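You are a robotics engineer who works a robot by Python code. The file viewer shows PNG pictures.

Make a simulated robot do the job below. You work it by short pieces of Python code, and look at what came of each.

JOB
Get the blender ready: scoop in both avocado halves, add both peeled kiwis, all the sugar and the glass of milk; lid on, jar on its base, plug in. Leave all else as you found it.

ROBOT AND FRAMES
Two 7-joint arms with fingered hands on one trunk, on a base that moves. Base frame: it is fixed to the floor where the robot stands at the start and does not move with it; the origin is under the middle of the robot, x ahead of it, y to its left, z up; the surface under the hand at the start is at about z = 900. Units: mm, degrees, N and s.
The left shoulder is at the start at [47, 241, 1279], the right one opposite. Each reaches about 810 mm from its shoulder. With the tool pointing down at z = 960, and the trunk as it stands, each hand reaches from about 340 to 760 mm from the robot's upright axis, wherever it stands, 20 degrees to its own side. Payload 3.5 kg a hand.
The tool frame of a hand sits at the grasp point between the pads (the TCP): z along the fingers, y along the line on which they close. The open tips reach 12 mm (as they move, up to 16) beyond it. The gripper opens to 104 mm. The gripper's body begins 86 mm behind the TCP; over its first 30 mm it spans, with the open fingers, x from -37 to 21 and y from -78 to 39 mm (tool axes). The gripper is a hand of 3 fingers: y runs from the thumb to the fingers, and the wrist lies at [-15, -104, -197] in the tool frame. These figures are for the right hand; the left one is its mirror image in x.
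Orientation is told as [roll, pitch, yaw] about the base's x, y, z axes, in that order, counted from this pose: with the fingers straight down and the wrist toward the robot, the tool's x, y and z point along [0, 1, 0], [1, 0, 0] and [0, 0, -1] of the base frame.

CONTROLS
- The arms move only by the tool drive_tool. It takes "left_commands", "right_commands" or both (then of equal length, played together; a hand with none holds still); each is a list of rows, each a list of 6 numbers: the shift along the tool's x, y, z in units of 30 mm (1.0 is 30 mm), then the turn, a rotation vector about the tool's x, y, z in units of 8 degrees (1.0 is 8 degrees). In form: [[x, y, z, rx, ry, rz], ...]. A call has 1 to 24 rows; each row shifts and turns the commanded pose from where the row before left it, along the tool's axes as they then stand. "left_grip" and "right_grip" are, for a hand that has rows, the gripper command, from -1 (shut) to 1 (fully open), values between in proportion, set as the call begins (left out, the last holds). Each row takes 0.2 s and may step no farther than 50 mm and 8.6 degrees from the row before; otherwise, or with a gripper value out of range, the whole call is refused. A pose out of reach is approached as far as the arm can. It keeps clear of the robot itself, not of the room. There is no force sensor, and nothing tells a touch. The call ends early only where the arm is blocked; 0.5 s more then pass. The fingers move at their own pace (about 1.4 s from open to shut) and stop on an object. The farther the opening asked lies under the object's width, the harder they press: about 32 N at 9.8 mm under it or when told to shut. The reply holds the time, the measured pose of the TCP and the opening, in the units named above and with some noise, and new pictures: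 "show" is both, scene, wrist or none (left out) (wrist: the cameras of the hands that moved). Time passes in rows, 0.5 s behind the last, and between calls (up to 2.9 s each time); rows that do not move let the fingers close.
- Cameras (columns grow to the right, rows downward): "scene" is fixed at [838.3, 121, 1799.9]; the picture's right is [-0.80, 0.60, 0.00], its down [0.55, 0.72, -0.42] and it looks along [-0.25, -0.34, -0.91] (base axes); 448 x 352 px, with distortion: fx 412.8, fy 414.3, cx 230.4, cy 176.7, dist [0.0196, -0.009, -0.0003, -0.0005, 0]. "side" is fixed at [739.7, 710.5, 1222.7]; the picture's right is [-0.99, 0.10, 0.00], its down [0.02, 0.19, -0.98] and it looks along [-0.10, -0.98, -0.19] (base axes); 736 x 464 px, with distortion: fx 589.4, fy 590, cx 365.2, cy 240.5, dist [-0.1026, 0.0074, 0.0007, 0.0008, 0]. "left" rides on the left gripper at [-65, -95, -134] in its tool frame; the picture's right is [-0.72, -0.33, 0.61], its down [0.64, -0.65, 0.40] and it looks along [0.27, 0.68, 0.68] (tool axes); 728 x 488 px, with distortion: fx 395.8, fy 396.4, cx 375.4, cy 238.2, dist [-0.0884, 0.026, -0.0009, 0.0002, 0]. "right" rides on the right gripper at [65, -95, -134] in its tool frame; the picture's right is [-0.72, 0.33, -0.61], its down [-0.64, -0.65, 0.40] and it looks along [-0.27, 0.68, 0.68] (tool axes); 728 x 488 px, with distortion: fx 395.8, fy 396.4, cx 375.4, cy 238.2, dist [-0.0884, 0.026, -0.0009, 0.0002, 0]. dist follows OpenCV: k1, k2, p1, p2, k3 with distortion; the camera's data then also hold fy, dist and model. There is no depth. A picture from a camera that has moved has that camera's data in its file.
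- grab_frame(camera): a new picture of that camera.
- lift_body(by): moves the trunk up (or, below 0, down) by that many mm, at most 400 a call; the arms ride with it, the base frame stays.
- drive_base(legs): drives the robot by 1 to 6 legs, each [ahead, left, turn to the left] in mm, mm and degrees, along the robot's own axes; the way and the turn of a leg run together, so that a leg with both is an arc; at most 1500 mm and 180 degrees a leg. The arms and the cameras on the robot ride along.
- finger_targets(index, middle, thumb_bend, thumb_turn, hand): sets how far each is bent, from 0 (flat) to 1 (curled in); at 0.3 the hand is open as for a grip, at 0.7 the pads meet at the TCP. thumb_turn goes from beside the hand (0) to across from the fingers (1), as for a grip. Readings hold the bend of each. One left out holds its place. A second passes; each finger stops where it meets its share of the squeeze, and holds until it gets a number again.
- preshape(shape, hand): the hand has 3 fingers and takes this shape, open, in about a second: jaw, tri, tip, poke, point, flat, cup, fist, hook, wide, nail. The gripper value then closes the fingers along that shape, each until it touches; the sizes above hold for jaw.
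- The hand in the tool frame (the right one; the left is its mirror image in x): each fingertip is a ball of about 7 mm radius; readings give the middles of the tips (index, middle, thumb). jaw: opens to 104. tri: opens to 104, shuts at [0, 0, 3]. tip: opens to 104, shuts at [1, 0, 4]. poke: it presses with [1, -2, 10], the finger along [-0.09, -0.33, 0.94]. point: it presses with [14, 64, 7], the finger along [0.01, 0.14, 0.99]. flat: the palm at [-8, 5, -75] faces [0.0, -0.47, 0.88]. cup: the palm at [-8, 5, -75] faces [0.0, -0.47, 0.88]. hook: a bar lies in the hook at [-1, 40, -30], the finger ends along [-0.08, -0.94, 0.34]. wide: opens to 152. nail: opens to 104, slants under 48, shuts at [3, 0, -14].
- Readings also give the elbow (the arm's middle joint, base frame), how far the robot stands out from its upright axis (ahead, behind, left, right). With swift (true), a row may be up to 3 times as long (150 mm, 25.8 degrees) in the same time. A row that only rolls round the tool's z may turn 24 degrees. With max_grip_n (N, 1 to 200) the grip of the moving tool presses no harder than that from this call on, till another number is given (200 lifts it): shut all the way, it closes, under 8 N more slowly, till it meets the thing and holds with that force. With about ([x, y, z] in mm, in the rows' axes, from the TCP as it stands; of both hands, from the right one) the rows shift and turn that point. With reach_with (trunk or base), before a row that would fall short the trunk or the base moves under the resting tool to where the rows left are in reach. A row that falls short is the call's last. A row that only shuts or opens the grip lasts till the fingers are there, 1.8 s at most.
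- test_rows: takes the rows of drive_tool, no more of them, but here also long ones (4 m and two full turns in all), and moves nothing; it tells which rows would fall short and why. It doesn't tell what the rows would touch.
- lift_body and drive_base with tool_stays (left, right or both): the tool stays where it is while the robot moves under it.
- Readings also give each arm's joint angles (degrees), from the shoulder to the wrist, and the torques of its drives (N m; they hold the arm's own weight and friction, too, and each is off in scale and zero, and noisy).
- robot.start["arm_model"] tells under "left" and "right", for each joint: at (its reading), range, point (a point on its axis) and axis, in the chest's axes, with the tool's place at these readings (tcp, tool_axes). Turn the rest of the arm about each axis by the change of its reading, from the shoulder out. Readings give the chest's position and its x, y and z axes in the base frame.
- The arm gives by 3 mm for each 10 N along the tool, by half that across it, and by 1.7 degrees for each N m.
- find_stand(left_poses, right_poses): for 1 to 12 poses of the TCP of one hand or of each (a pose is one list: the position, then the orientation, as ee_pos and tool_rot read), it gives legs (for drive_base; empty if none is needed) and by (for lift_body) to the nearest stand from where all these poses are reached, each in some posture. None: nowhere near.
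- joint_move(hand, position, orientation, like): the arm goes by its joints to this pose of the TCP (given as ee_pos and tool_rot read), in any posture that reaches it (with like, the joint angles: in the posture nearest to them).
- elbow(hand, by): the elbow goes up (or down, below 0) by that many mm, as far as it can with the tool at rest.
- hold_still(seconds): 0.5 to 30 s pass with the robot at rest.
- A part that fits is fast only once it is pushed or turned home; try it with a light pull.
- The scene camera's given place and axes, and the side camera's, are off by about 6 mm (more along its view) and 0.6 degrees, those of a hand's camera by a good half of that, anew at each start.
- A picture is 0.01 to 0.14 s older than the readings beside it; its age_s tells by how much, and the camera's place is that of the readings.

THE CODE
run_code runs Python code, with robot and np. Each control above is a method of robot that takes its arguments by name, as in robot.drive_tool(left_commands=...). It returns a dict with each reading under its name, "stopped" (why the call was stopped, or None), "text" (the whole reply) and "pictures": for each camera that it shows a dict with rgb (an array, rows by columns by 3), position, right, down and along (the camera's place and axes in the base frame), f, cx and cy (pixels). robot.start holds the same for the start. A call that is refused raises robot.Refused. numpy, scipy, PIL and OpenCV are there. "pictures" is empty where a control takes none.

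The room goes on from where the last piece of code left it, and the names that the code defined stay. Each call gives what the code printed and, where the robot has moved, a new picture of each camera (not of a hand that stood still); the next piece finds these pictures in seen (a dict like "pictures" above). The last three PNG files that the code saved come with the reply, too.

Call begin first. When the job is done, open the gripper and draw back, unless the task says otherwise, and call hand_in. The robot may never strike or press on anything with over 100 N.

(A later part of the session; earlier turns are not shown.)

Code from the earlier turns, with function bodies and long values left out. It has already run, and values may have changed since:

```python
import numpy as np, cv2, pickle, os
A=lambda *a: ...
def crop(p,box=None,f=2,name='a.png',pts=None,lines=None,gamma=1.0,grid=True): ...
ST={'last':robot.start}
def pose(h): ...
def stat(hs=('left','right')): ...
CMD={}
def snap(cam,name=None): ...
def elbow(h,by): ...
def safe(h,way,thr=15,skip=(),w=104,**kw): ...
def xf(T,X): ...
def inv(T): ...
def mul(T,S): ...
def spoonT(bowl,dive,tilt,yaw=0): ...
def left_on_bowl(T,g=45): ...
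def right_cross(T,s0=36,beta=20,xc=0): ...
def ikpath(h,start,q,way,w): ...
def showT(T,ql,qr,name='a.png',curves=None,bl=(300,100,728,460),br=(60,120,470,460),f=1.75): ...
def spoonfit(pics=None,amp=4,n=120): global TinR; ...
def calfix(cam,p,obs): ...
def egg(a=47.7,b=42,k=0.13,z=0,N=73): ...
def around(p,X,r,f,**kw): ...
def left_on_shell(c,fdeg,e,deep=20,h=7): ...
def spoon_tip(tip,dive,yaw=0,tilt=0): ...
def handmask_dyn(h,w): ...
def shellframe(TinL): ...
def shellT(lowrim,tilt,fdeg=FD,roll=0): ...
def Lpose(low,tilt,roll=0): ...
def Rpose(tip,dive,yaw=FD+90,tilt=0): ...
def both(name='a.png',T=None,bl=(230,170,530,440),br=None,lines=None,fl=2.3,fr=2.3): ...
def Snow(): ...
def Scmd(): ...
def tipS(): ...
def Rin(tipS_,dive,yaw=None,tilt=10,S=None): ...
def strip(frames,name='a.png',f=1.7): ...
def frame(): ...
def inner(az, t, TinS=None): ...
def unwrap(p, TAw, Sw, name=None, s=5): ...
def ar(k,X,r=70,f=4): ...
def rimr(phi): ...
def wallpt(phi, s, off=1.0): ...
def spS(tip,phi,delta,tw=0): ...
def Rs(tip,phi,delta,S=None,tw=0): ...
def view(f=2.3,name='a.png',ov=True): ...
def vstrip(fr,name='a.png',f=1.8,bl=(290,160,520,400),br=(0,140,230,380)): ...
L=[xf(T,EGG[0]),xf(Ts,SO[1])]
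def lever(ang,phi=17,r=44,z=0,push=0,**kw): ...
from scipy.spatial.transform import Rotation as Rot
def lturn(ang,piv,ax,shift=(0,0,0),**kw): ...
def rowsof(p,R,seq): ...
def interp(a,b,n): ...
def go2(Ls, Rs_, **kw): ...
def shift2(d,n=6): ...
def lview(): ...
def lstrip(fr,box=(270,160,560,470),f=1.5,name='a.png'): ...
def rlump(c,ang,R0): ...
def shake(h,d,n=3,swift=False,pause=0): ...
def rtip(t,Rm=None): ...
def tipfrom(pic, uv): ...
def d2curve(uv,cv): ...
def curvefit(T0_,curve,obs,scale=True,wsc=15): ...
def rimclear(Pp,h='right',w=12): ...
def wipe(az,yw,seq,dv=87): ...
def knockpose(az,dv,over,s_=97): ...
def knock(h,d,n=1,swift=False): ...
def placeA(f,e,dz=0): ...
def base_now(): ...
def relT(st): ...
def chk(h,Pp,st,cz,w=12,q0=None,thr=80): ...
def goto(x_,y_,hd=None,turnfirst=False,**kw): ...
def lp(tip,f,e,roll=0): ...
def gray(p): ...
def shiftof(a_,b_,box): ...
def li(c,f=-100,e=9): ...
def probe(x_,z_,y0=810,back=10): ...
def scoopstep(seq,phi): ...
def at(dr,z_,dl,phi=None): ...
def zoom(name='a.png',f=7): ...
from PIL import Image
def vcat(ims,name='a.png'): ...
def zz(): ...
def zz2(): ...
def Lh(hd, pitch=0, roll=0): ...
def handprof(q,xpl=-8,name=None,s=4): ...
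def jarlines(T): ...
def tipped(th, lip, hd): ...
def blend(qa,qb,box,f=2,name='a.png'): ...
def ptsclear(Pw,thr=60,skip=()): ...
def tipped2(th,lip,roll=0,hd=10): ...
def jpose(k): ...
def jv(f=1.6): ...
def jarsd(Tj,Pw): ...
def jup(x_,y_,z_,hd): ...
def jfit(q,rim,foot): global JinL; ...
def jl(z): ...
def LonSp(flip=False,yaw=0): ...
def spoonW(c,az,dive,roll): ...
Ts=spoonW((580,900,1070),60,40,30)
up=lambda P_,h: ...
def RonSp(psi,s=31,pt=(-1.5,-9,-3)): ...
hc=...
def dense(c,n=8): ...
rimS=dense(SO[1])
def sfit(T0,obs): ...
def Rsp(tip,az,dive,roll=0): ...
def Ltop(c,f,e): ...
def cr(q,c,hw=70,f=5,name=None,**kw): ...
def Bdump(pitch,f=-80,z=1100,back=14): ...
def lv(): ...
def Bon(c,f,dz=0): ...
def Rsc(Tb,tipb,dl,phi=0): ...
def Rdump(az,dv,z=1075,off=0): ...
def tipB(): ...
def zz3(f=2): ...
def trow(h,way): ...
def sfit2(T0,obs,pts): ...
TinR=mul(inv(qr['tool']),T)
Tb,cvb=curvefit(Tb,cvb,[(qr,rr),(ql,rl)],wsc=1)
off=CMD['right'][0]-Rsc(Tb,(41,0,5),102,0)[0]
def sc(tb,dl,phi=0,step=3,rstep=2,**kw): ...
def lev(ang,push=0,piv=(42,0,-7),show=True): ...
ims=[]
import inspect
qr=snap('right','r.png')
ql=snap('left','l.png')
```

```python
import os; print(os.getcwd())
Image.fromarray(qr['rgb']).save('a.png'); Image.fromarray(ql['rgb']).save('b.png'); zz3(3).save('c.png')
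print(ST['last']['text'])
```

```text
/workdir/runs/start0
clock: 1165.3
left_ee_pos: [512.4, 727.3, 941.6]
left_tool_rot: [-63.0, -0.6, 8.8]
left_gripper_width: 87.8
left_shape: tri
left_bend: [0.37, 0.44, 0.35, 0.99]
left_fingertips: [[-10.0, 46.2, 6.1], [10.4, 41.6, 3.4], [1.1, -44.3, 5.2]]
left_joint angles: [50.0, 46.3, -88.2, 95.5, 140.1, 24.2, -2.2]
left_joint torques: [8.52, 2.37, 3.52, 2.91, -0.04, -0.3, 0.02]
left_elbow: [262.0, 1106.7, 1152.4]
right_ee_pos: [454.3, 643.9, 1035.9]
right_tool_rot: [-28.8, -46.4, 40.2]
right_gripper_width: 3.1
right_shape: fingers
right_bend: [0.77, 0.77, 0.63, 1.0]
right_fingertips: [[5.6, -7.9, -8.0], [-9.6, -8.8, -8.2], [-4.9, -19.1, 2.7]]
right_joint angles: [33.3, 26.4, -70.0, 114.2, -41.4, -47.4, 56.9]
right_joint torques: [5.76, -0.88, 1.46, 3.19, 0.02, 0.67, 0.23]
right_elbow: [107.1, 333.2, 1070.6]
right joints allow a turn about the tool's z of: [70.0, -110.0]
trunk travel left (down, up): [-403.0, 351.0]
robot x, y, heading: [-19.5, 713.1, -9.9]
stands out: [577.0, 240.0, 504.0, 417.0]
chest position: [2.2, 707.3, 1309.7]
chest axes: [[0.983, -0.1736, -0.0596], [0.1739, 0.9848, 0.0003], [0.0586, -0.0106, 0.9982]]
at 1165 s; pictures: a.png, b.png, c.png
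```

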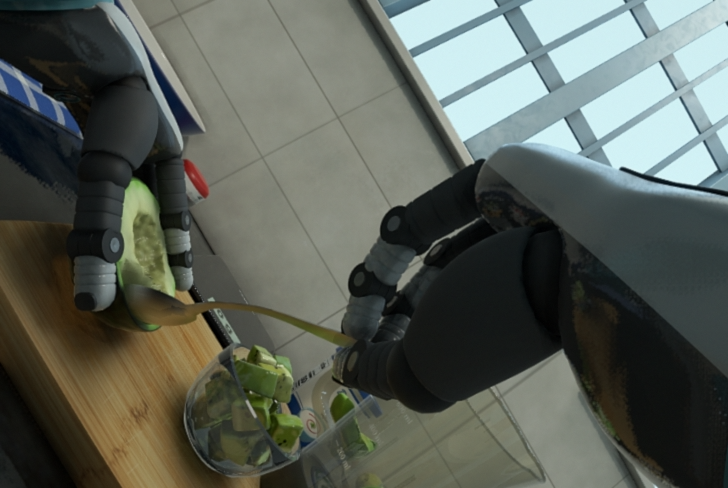

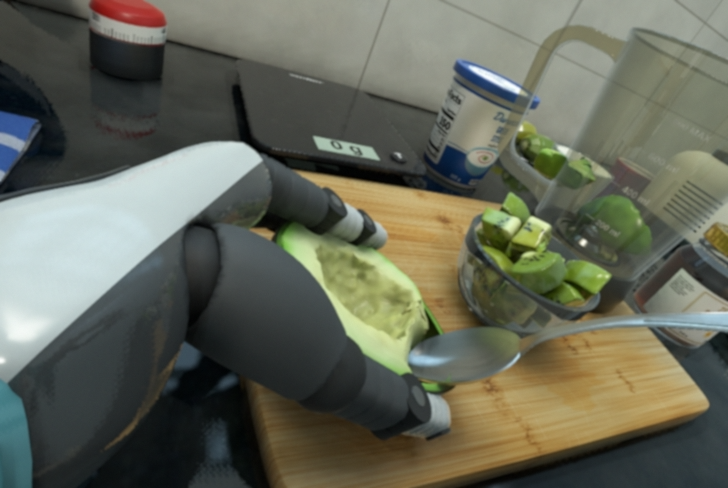

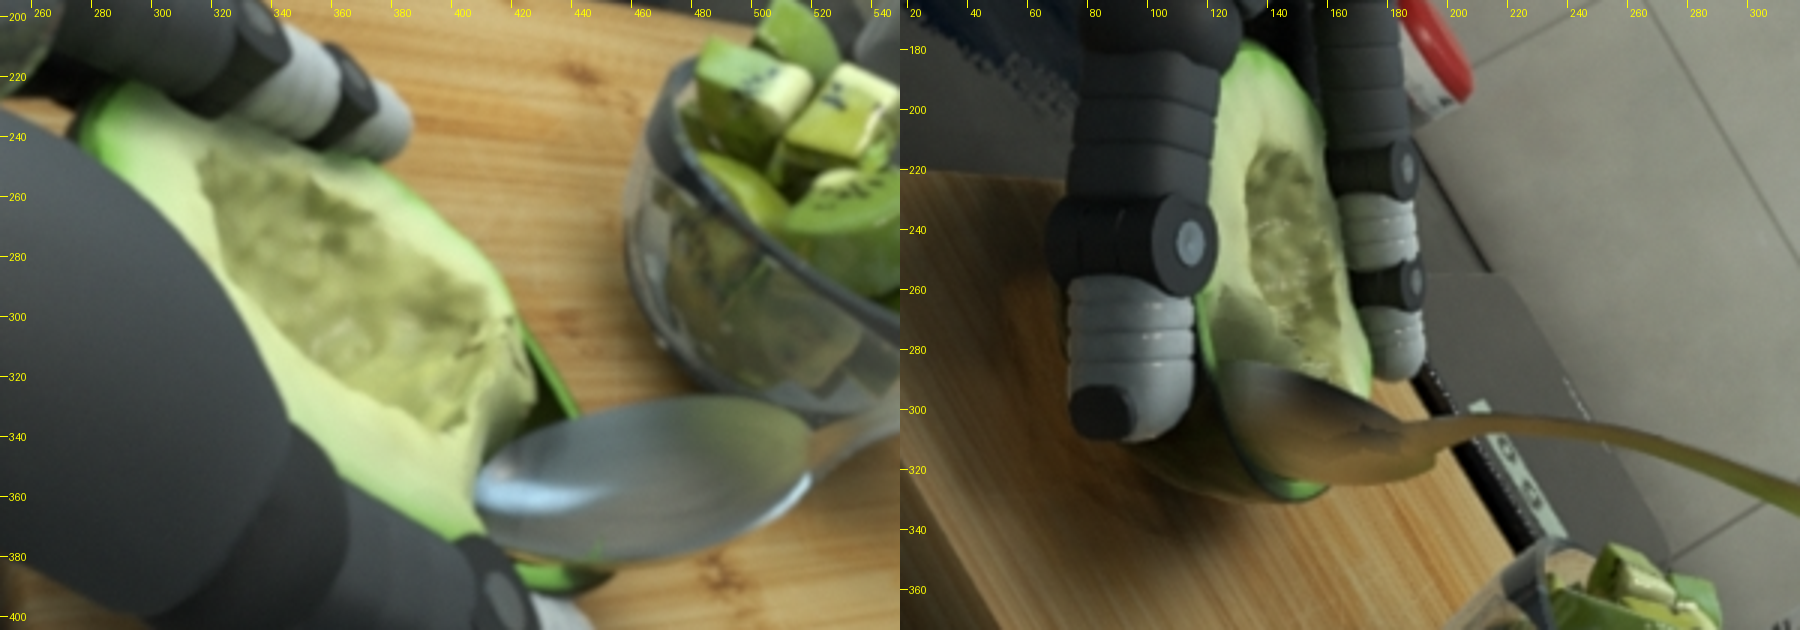

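```python
print([n for n in ['rimS','hc','spp','spc','cvb','cvB','spS','TinR'] if n in globals()])
print(rimS.shape,hc.shape,np.shape(cvb)); print(rimS[::4].round(1)); print(hc[::5].round(1))
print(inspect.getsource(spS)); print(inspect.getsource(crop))
Ts=mul(qr['tool'],TinR)
L=[xf(Ts,rimS),xf(Ts,hc),xf(Tb,cvb)]
crop(ql,(360,270,728,420),4,'a.png',lines=L,gamma=1)
crop(qr,(90,240,390,400),5,'b.png',lines=L,gamma=0.7)
```

```text
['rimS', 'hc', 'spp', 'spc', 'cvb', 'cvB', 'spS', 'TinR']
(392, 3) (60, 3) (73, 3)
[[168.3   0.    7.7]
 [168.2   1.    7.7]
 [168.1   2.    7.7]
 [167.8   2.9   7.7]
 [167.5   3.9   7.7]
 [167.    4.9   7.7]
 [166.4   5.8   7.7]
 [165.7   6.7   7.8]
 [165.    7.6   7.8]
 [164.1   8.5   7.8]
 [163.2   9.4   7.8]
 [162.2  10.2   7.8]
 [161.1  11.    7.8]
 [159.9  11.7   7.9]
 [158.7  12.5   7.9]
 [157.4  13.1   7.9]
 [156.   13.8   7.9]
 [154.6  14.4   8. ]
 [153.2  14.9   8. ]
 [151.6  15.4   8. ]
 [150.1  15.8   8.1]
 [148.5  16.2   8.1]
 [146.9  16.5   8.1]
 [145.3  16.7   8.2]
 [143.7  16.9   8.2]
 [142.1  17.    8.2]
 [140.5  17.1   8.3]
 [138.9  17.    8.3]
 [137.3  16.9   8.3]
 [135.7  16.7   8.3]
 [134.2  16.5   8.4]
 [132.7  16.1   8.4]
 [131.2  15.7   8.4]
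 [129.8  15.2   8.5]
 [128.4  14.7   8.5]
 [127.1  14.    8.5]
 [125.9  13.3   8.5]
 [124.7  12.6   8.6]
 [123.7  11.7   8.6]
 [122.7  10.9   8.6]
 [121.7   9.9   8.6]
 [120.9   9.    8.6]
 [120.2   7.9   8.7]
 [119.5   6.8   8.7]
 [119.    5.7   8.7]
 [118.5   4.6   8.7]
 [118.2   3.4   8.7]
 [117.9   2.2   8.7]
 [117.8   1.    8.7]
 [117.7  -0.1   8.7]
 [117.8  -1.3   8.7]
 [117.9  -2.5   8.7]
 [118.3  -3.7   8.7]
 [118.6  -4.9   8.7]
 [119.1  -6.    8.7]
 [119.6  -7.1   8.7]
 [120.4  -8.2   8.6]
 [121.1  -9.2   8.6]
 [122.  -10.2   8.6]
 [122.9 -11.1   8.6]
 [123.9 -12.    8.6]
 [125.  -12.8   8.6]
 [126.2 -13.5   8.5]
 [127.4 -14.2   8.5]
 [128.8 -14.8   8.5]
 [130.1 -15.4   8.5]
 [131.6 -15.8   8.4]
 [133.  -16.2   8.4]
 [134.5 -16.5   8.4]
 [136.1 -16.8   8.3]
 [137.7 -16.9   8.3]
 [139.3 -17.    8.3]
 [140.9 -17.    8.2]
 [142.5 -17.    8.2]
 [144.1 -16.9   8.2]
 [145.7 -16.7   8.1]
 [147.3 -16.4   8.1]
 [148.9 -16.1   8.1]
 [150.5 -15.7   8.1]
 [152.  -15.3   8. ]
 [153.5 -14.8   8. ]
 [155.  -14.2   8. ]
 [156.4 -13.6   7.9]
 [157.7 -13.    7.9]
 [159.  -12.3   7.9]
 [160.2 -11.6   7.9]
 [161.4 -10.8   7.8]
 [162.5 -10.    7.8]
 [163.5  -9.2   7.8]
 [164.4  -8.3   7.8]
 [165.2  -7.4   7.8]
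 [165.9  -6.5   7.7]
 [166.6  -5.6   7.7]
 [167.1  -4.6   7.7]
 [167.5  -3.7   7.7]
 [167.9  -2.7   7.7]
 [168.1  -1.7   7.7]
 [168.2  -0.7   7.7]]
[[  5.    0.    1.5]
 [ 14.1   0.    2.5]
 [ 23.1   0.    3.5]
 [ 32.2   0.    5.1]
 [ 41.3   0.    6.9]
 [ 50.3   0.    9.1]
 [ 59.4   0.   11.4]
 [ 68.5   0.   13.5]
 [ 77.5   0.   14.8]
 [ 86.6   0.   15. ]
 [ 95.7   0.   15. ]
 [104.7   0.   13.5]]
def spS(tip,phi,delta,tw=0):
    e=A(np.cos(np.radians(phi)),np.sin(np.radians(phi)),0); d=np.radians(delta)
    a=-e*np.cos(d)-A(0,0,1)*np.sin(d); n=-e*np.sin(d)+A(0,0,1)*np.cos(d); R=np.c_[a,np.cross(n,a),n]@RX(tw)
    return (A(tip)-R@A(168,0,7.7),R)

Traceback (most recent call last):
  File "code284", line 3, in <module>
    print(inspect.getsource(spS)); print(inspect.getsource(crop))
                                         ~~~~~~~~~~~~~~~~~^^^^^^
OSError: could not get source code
at 1165 s; pictures: none, as the robot has not moved
```

```python
Ts=mul(qr['tool'],TinR)
L=[xf(Ts,rimS),xf(Ts,hc),xf(Tb,cvb)]
crop(ql,(360,270,728,420),4,'a.png',lines=L,gamma=1)
crop(qr,(90,240,390,400),5,'b.png',lines=L,gamma=0.7)
```

```text
at 1165 s; pictures: a.png, b.png
```

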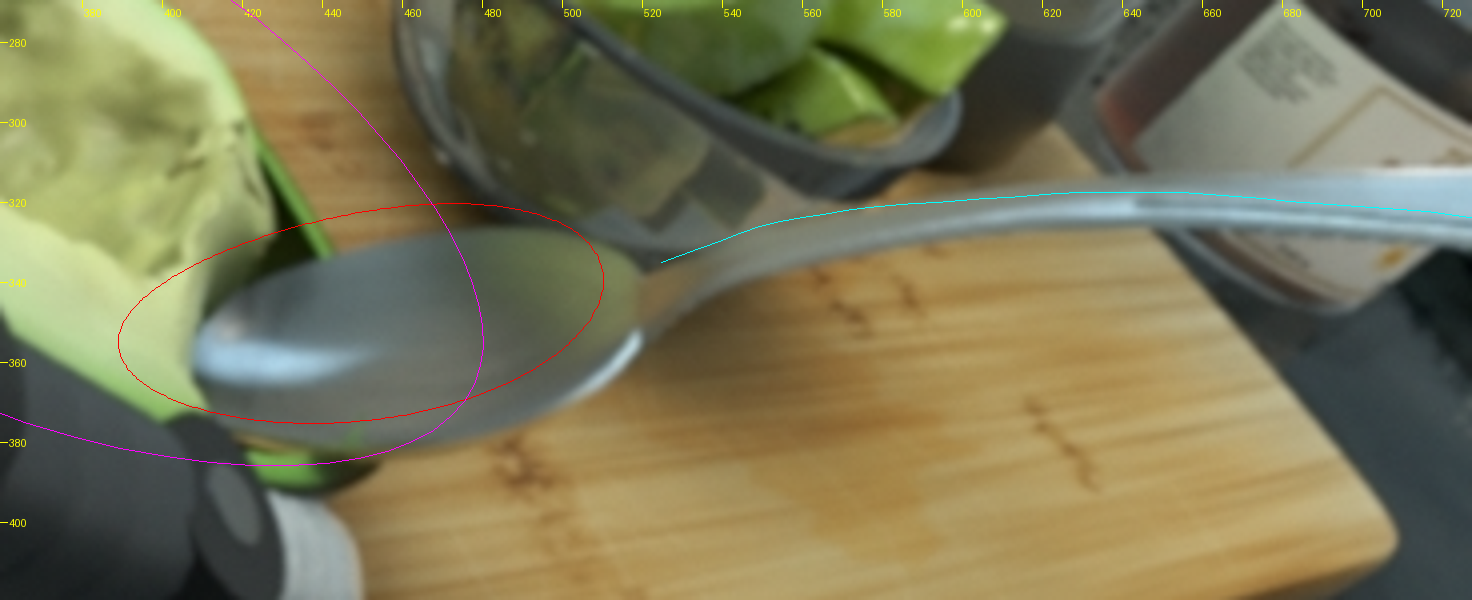

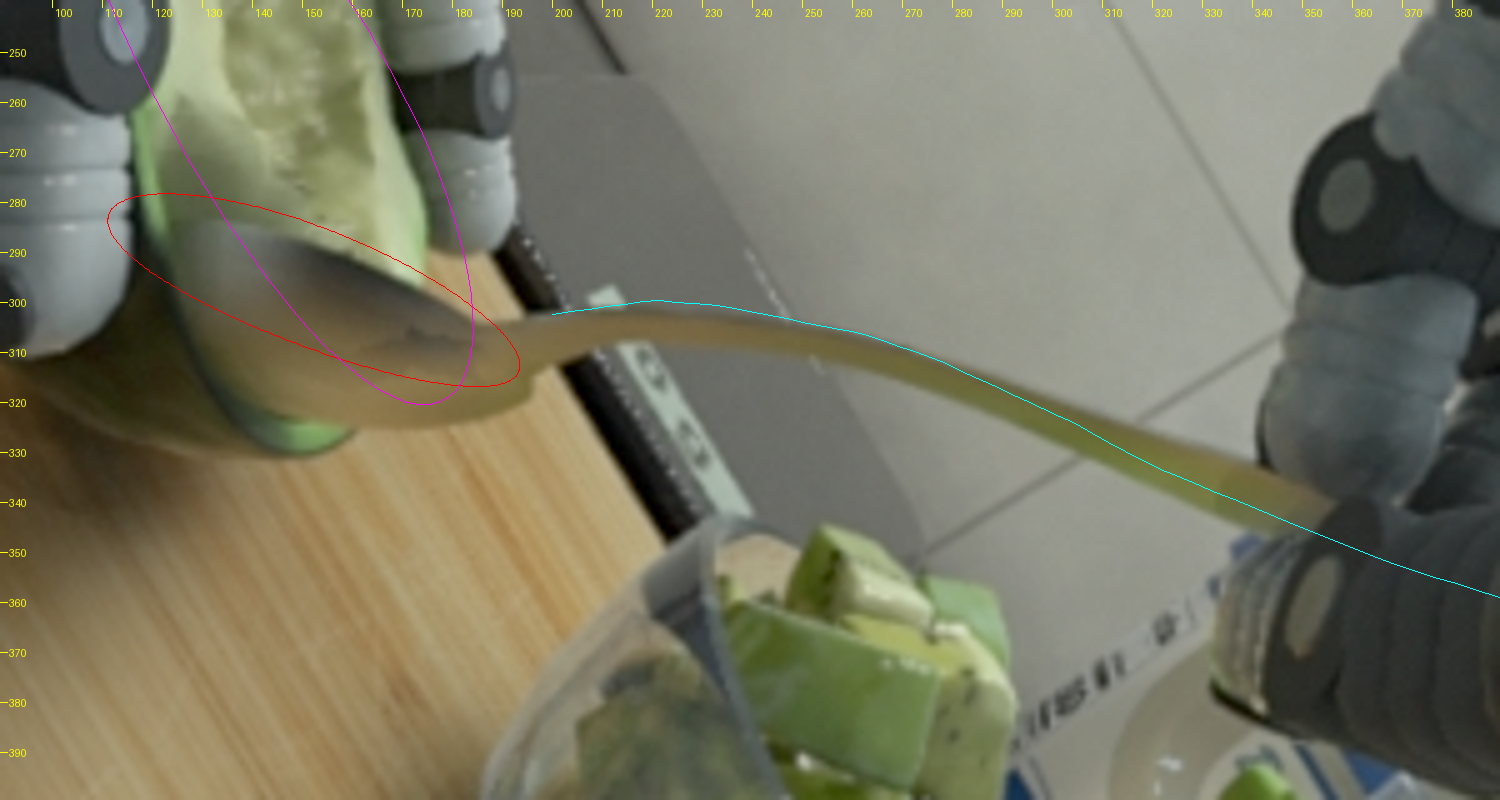

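```python
obs=[(ql,rimS,[(413,346),(430,337.5),(450,331),(480,326),(500,327),(513,332),(517,357),(500,369),(470,378),(440,380)]),
     (ql,hc,[(545,332),(570,326),(600,321),(640,318),(700,317)]),
     (qr,rimS,[(132,284),(140,284),(155,288),(170,295)]),
     (qr,hc,[(215,303),(240,304),(270,311),(300,323),(335,337)])]
Ts2=sfit2(Ts,obs,[(ql,(117.7,0,8.7),(519,343))])
TinRn=mul(inv(qr['tool']),Ts2); print('tip in tool',xf(TinRn,A(168,0,7.7)).round(1),'old',xf(TinR,A(168,0,7.7)).round(1))
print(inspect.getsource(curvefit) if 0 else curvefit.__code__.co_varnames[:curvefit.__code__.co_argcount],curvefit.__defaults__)
rimobs=[(ql,[(277,238),(281,228),(290,223),(380,248),(400,265),(414,285),(428,306),(443,332),(448,386),(435,391),(423,387)]),
        (qr,[(127,184),(135,178),(143,181),(152,193),(158,207),(170,262),(175,280),(160,326),(152,330),(141,328),(131,314),(123,294),(117,270)])]
r_=curvefit(Tb,cvb,rimobs); print(r_ if not isinstance(r_,tuple) else [np.round(v,2) if not isinstance(v,tuple) else [np.round(u,2) for u in v] for v in r_])
```

```text
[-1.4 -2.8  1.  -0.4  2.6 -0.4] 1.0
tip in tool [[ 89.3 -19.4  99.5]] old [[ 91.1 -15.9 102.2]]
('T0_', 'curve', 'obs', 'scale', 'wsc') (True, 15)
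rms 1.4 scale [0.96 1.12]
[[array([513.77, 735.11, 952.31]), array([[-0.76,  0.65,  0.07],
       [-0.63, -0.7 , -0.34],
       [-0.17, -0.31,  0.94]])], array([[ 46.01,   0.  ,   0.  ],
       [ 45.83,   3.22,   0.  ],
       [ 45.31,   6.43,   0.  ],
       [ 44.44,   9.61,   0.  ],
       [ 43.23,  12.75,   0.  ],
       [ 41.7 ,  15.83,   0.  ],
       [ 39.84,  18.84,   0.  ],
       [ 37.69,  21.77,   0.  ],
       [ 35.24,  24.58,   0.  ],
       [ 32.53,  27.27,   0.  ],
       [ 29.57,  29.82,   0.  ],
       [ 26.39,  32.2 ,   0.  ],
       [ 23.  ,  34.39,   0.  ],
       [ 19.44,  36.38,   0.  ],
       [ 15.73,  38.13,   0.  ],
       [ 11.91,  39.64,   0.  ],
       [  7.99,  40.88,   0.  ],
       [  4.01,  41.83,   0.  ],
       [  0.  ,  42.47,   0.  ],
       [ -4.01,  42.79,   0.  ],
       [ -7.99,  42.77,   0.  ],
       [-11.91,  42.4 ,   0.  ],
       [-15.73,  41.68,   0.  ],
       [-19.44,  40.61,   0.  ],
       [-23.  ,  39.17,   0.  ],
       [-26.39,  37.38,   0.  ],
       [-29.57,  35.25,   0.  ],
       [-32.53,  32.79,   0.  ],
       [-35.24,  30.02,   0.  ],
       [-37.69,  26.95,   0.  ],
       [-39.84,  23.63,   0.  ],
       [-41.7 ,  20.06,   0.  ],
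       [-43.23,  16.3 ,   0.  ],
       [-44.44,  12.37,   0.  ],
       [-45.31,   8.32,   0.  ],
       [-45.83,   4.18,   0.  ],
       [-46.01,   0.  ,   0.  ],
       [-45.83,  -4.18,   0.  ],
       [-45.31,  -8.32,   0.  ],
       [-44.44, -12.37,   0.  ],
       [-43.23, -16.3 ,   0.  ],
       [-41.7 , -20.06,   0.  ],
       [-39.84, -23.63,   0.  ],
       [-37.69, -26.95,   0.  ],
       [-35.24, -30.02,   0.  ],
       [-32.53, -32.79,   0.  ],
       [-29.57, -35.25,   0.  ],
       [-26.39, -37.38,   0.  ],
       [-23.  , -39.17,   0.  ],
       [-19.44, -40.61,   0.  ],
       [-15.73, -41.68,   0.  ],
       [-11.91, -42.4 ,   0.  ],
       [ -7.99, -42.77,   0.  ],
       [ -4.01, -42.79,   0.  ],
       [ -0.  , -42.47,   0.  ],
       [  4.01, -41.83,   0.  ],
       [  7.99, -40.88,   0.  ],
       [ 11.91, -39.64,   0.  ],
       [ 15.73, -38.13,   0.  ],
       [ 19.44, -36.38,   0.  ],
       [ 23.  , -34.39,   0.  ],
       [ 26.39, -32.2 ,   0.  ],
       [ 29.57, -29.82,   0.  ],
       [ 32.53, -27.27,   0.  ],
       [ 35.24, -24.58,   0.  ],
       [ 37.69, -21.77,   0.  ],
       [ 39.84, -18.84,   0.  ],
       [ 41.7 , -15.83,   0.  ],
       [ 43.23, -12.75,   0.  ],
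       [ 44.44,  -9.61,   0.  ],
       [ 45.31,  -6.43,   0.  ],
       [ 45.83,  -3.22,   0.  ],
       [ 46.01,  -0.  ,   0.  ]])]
at 1165 s; pictures: none, as the robot has not moved
```

```python
r_=curvefit(Tb,cvb,rimobs,scale=False)
Tn=r_[0] if isinstance(r_[0],tuple) else r_
print(Tn[0].round(1),Tn[1].round(2))
L=[xf(Ts2,rimS),xf(Ts2,hc),xf(Tn,cvb),xf(Tn,A([[0,0,0],[48,0,0]]))]
crop(ql,(250,200,560,420),4,'a.png',lines=L,gamma=1)
crop(qr,(50,160,300,360),5,'b.png',lines=L,gamma=0.7)
print('tip in Tn',xf(mul(inv(Tn),Ts2),A(168,0,7.7)).round(1), (Tn[1].T@Ts2[1]).round(2))
```

```text
rms 2.07 scale [1. 1.]
[511.3 735.2 953.5] [[-0.63  0.78  0.05]
 [-0.75 -0.58 -0.32]
 [-0.21 -0.24  0.95]]
tip in Tn [[ 25.1   3.3 -14.9]] [[-0.52  0.06 -0.85]
 [ 0.12 -0.98 -0.14]
 [-0.84 -0.18  0.51]]
at 1165 s; pictures: a.png, b.png
```

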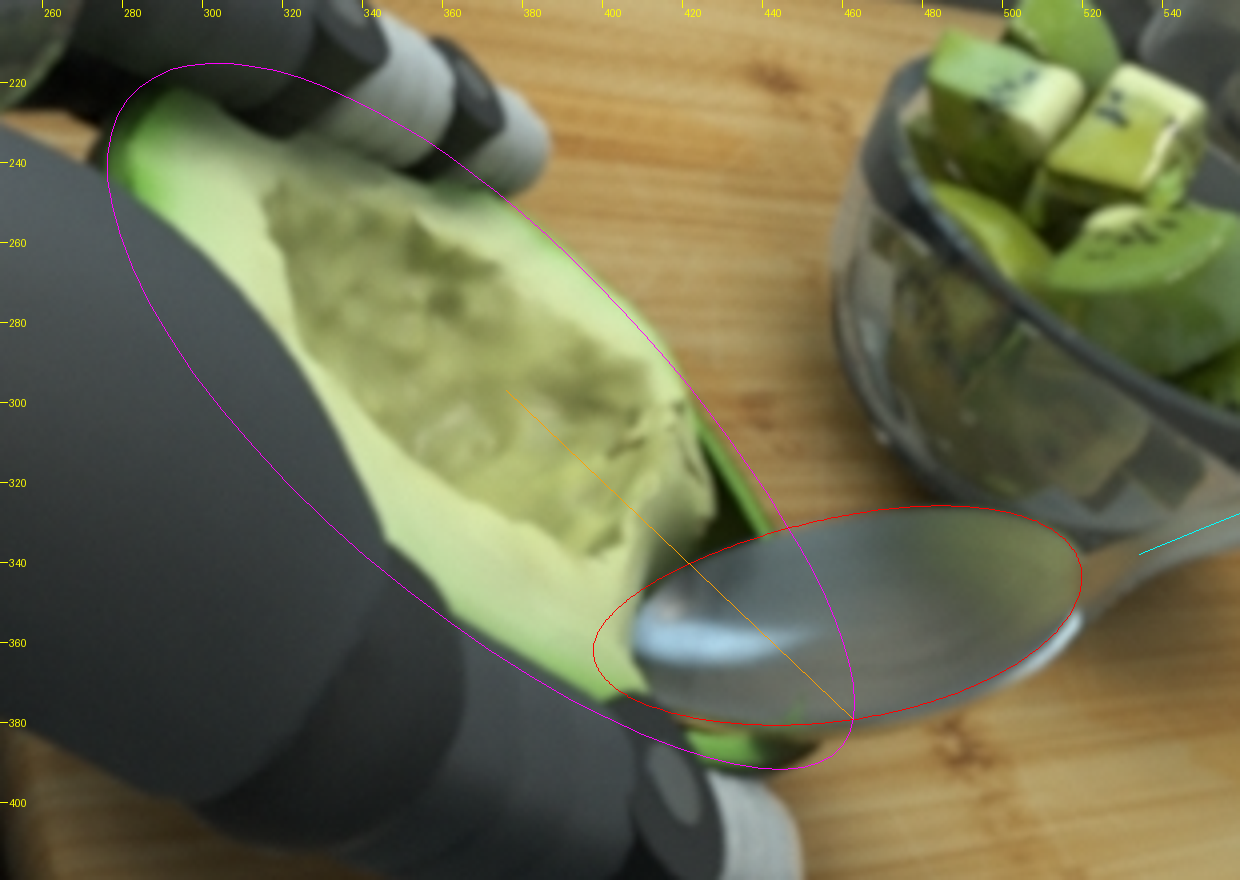

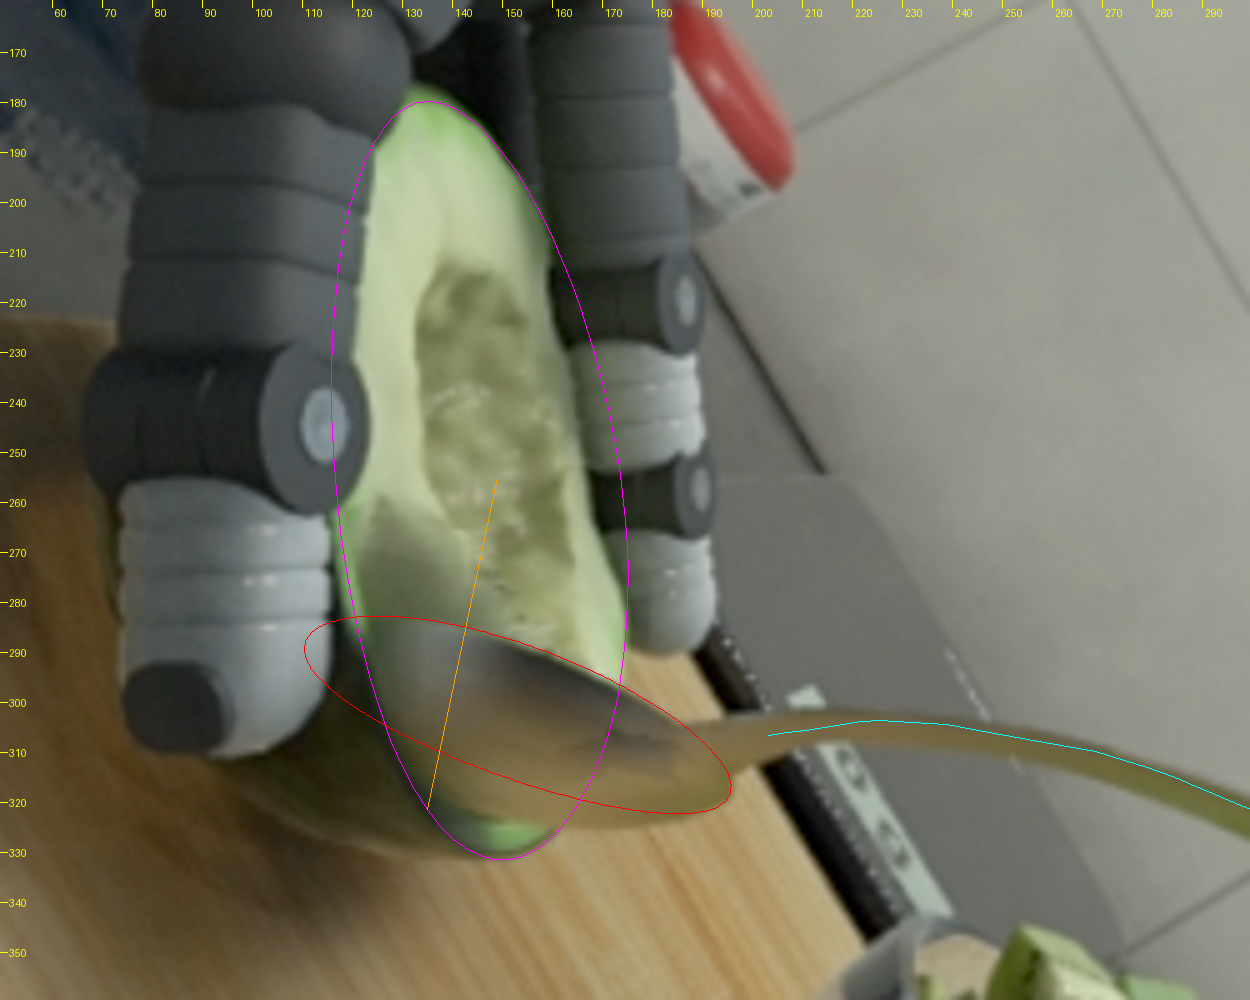

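```python
print('off',off, CMD['right'][0].round(1),pose('right')[0].round(1))
TinR=TinRn; Tb_old=Tb; Tb=Tn; off=np.zeros(3)
way=[Rsc(Tb,t,d) for t,d in [((30,2,-13),66),((34,1,-12),78),((37,0,-12),90)]]
print(trow('right',way))
safe('right',way,thr=8,w=10,step=6,rstep=3); print(tipB(),ST['last']['right_joint torques'],ST['last']['left_joint torques'])
zz3(3).save('c.png')
```

```text
off [ 0.66 -0.17  1.06] [ 455.2  645.1 1034.7] [ 454.3  643.9 1035.9]
every row is in reach
right fingertips at the last pose, as now bent (base frame): [[493.0, 675.0, 1065.0], [500.0, 663.0, 1071.0], [495.0, 658.0, 1057.0]]
right at [ 503.7  674.2 1061.9] [-25.1 -13.7  42.5] w 1.8 err [-1.02 -0.44 -1.13] [-0.13  0.06  0.38]
[ 38.8  -0.3 -12.9] [13.2, -1.73, 4.61, 2.51, -0.63, 0.49, 0.07] [8.56, 2.17, 3.78, 1.94, -0.25, -0.08, -0.13]
at 1169 s; pictures: scene, right, side, c.png
```

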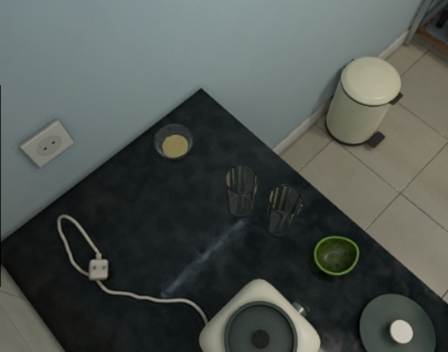

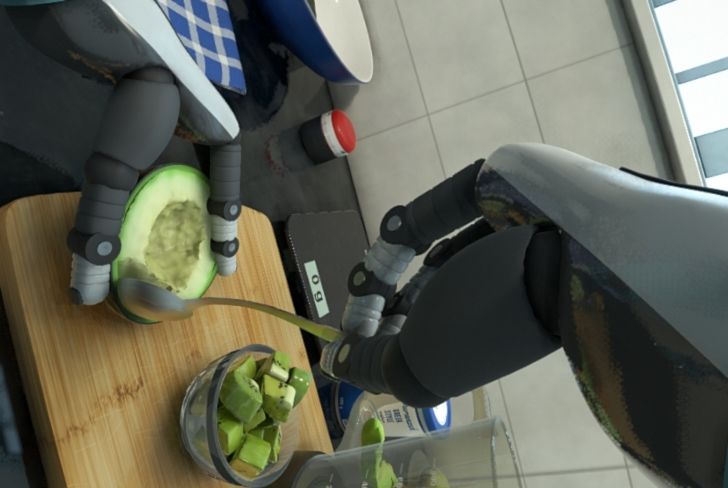

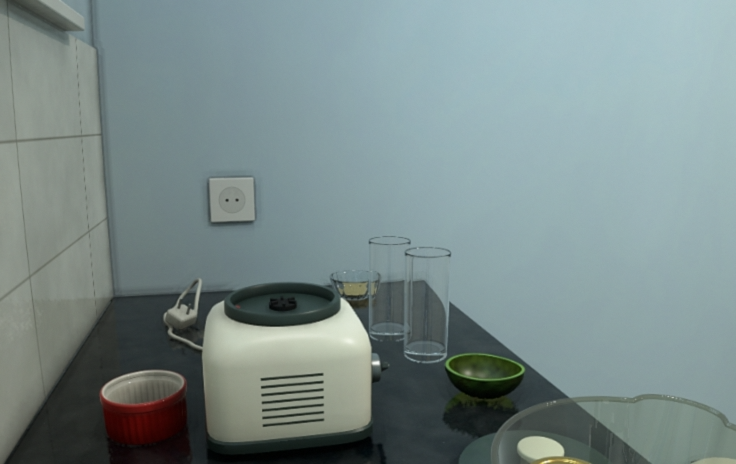

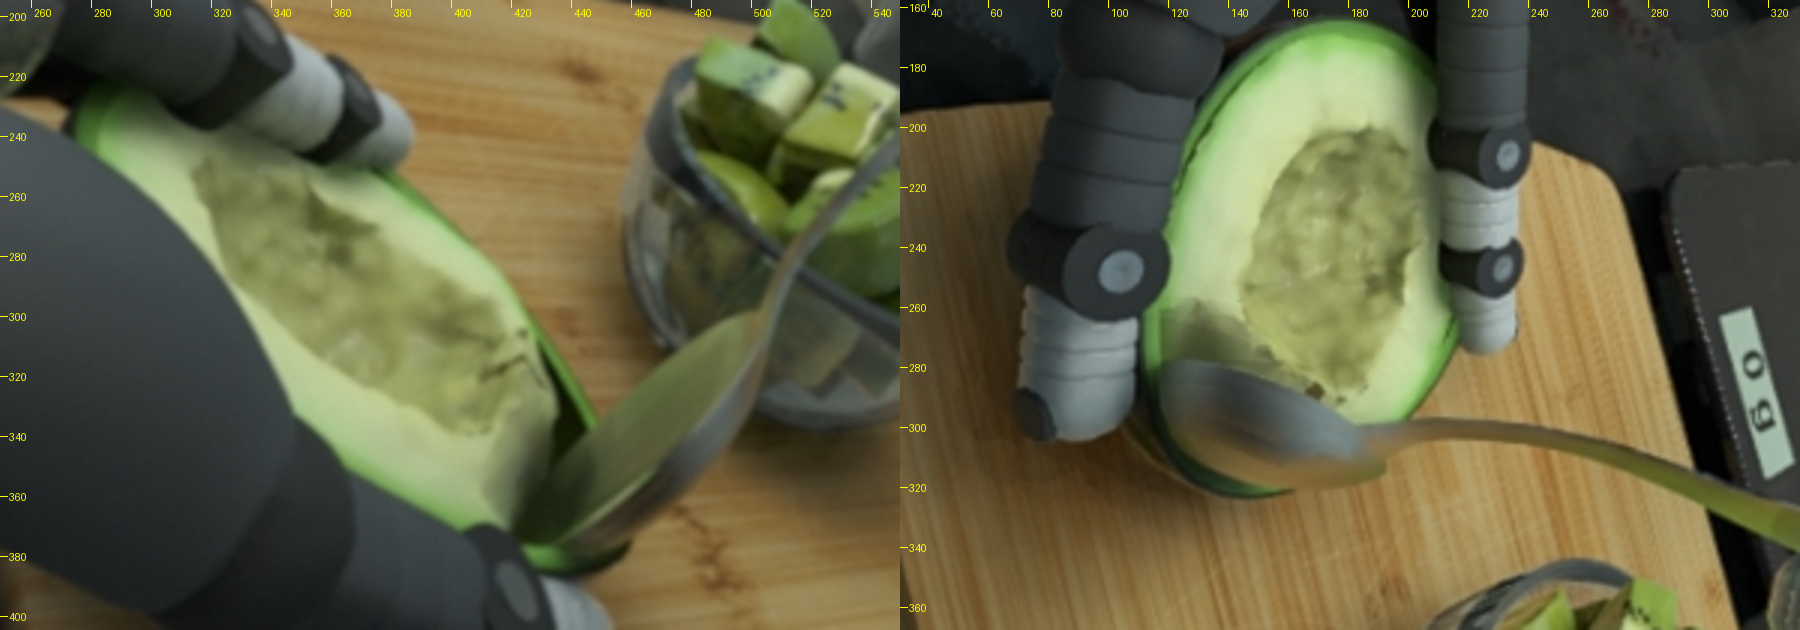

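```python
qr=snap('right'); ql=snap('left')
Ts=mul(qr['tool'],TinR)
rimobs=[(ql,[(274,238),(278,227),(288,222),(381,251),(400,266),(418,287),(432,308),(447,335),(456,379),(441,384),(425,381)]),
        (qr,[(178,164),(160,168),(143,181),(128,203),(195,168),(208,181),(216,266),(208,284),(199,297),(160,321),(145,322),(130,315),(117,298),(112,275)])]
r_=curvefit(Tb,cvb,rimobs,scale=False); Tn=r_[0] if isinstance(r_[0],tuple) else r_
print(Tn[0].round(1),Tn[1].round(2))
L=[xf(Ts,rimS),xf(Ts,hc),xf(Tn,cvb),xf(Tn,A([[0,0,0],[48,0,0]]))]
crop(ql,(250,200,560,420),4,'a.png',lines=L,gamma=1)
crop(qr,(50,150,350,360),5,'b.png',lines=L,gamma=0.8)
print('tip in Tn',xf(mul(inv(Tn),Ts),A(168,0,7.7)).round(1), (Tn[1].T@Ts[1]).round(2))
```

```text
rms 1.99 scale [1. 1.]
[513.  736.2 954.7] [[-0.62  0.78  0.07]
 [-0.77 -0.59 -0.24]
 [-0.14 -0.2   0.97]]
tip in Tn [[ 38.7  -1.2 -15. ]] [[-0.08 -0.   -1.  ]
 [-0.04 -1.    0.  ]
 [-1.    0.04  0.08]]
at 1169 s; pictures: a.png, b.png
```

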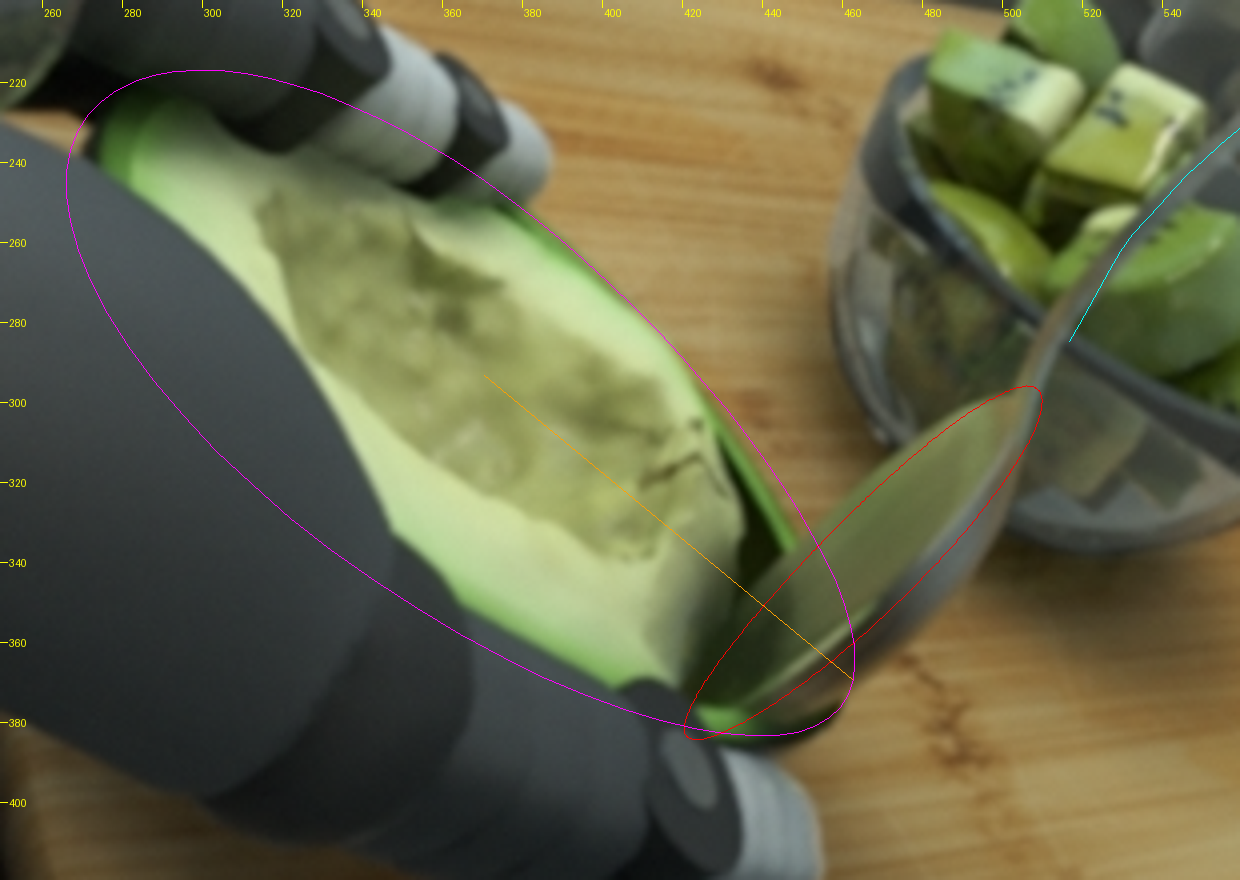

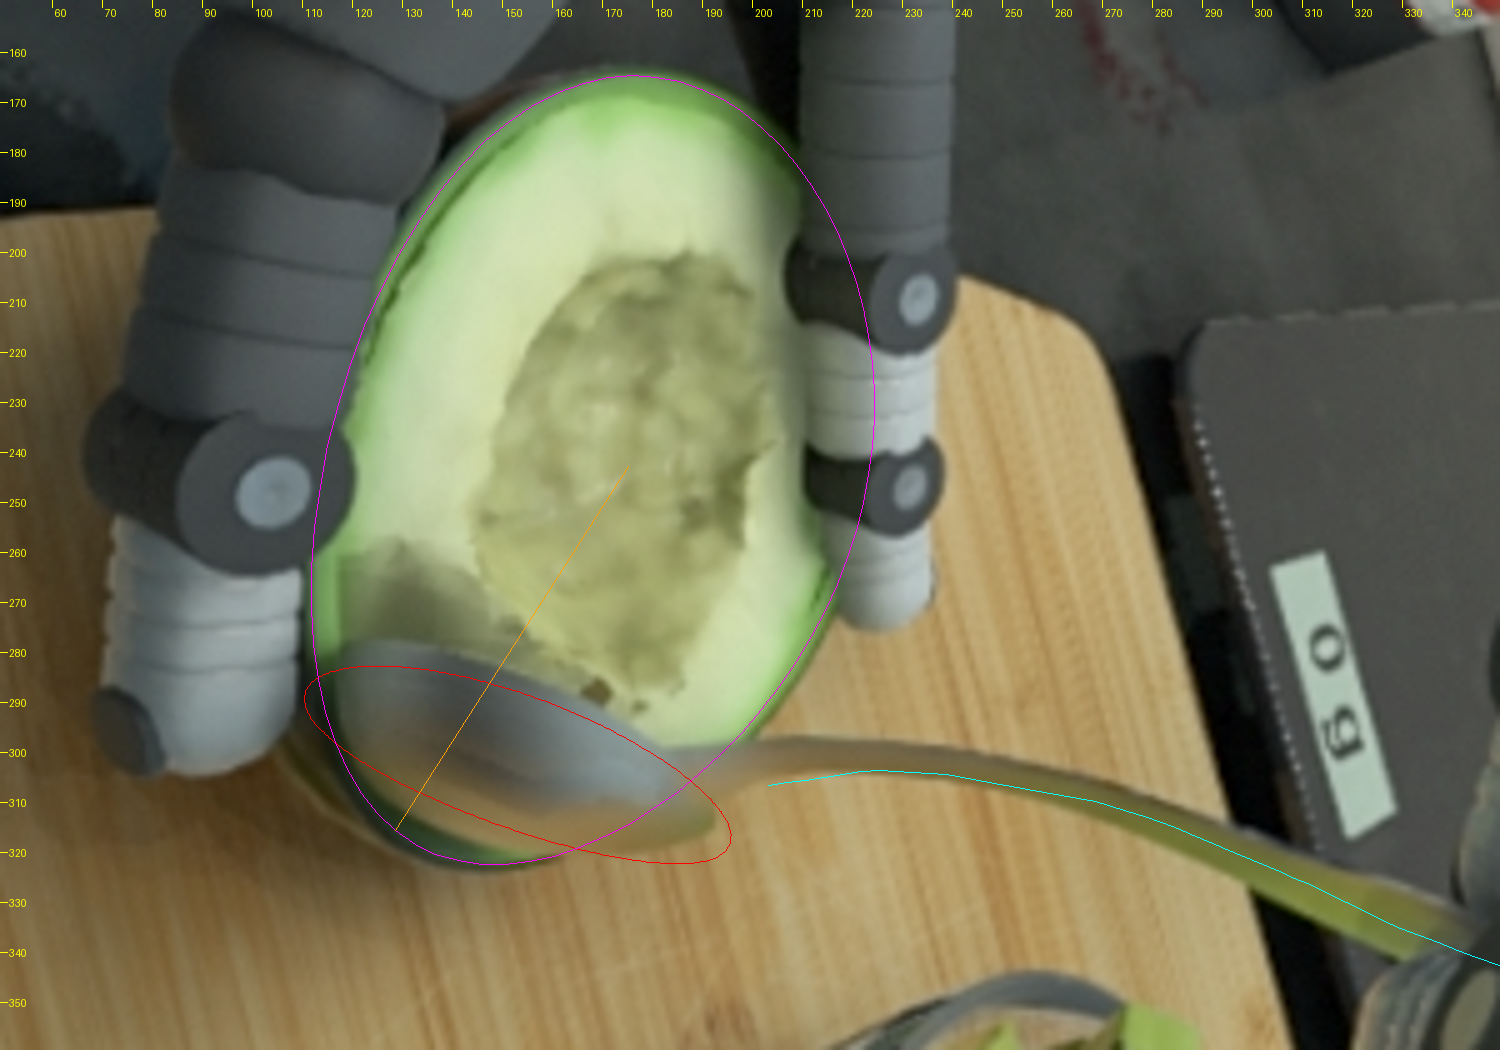

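```python
Tb=Tn; off=A(1,0.4,1.1)
sc((36,0,-21),84); a=zz3(2)
sc((32,0,-27),76); b=zz3(2)
vcat([a,b]).save('c.png')
```

```text
right at [ 500.   676.5 1059.9] [-27.2 -16.   42.4] w 1.8 err [-1.12 -0.61  0.04] [-0.04 -0.26  0.13]
   tip [ 35.8   0.3 -19.9] R [11.61, -2.21, 3.81, 2.77, -0.3, 0.36, 0.19] L [8.11, 2.62, 3.91, 2.15, -0.21, 0.03, -0.1] 87.6
right at [ 490.5  668.5 1051.5] [-25.3 -23.6  40.4] w 2.0 err [-0.97  0.98  1.26] [ 0.04 -0.1   0.36]
   tip [ 30.6  -1.4 -25. ] R [9.27, -1.19, 2.99, 3.09, -0.08, 0.57, 0.27] L [8.45, 3.04, 4.04, 2.1, -0.1, -0.13, -0.01] 87.6
at 1171 s; pictures: scene, right, side, a.png, c.png
```

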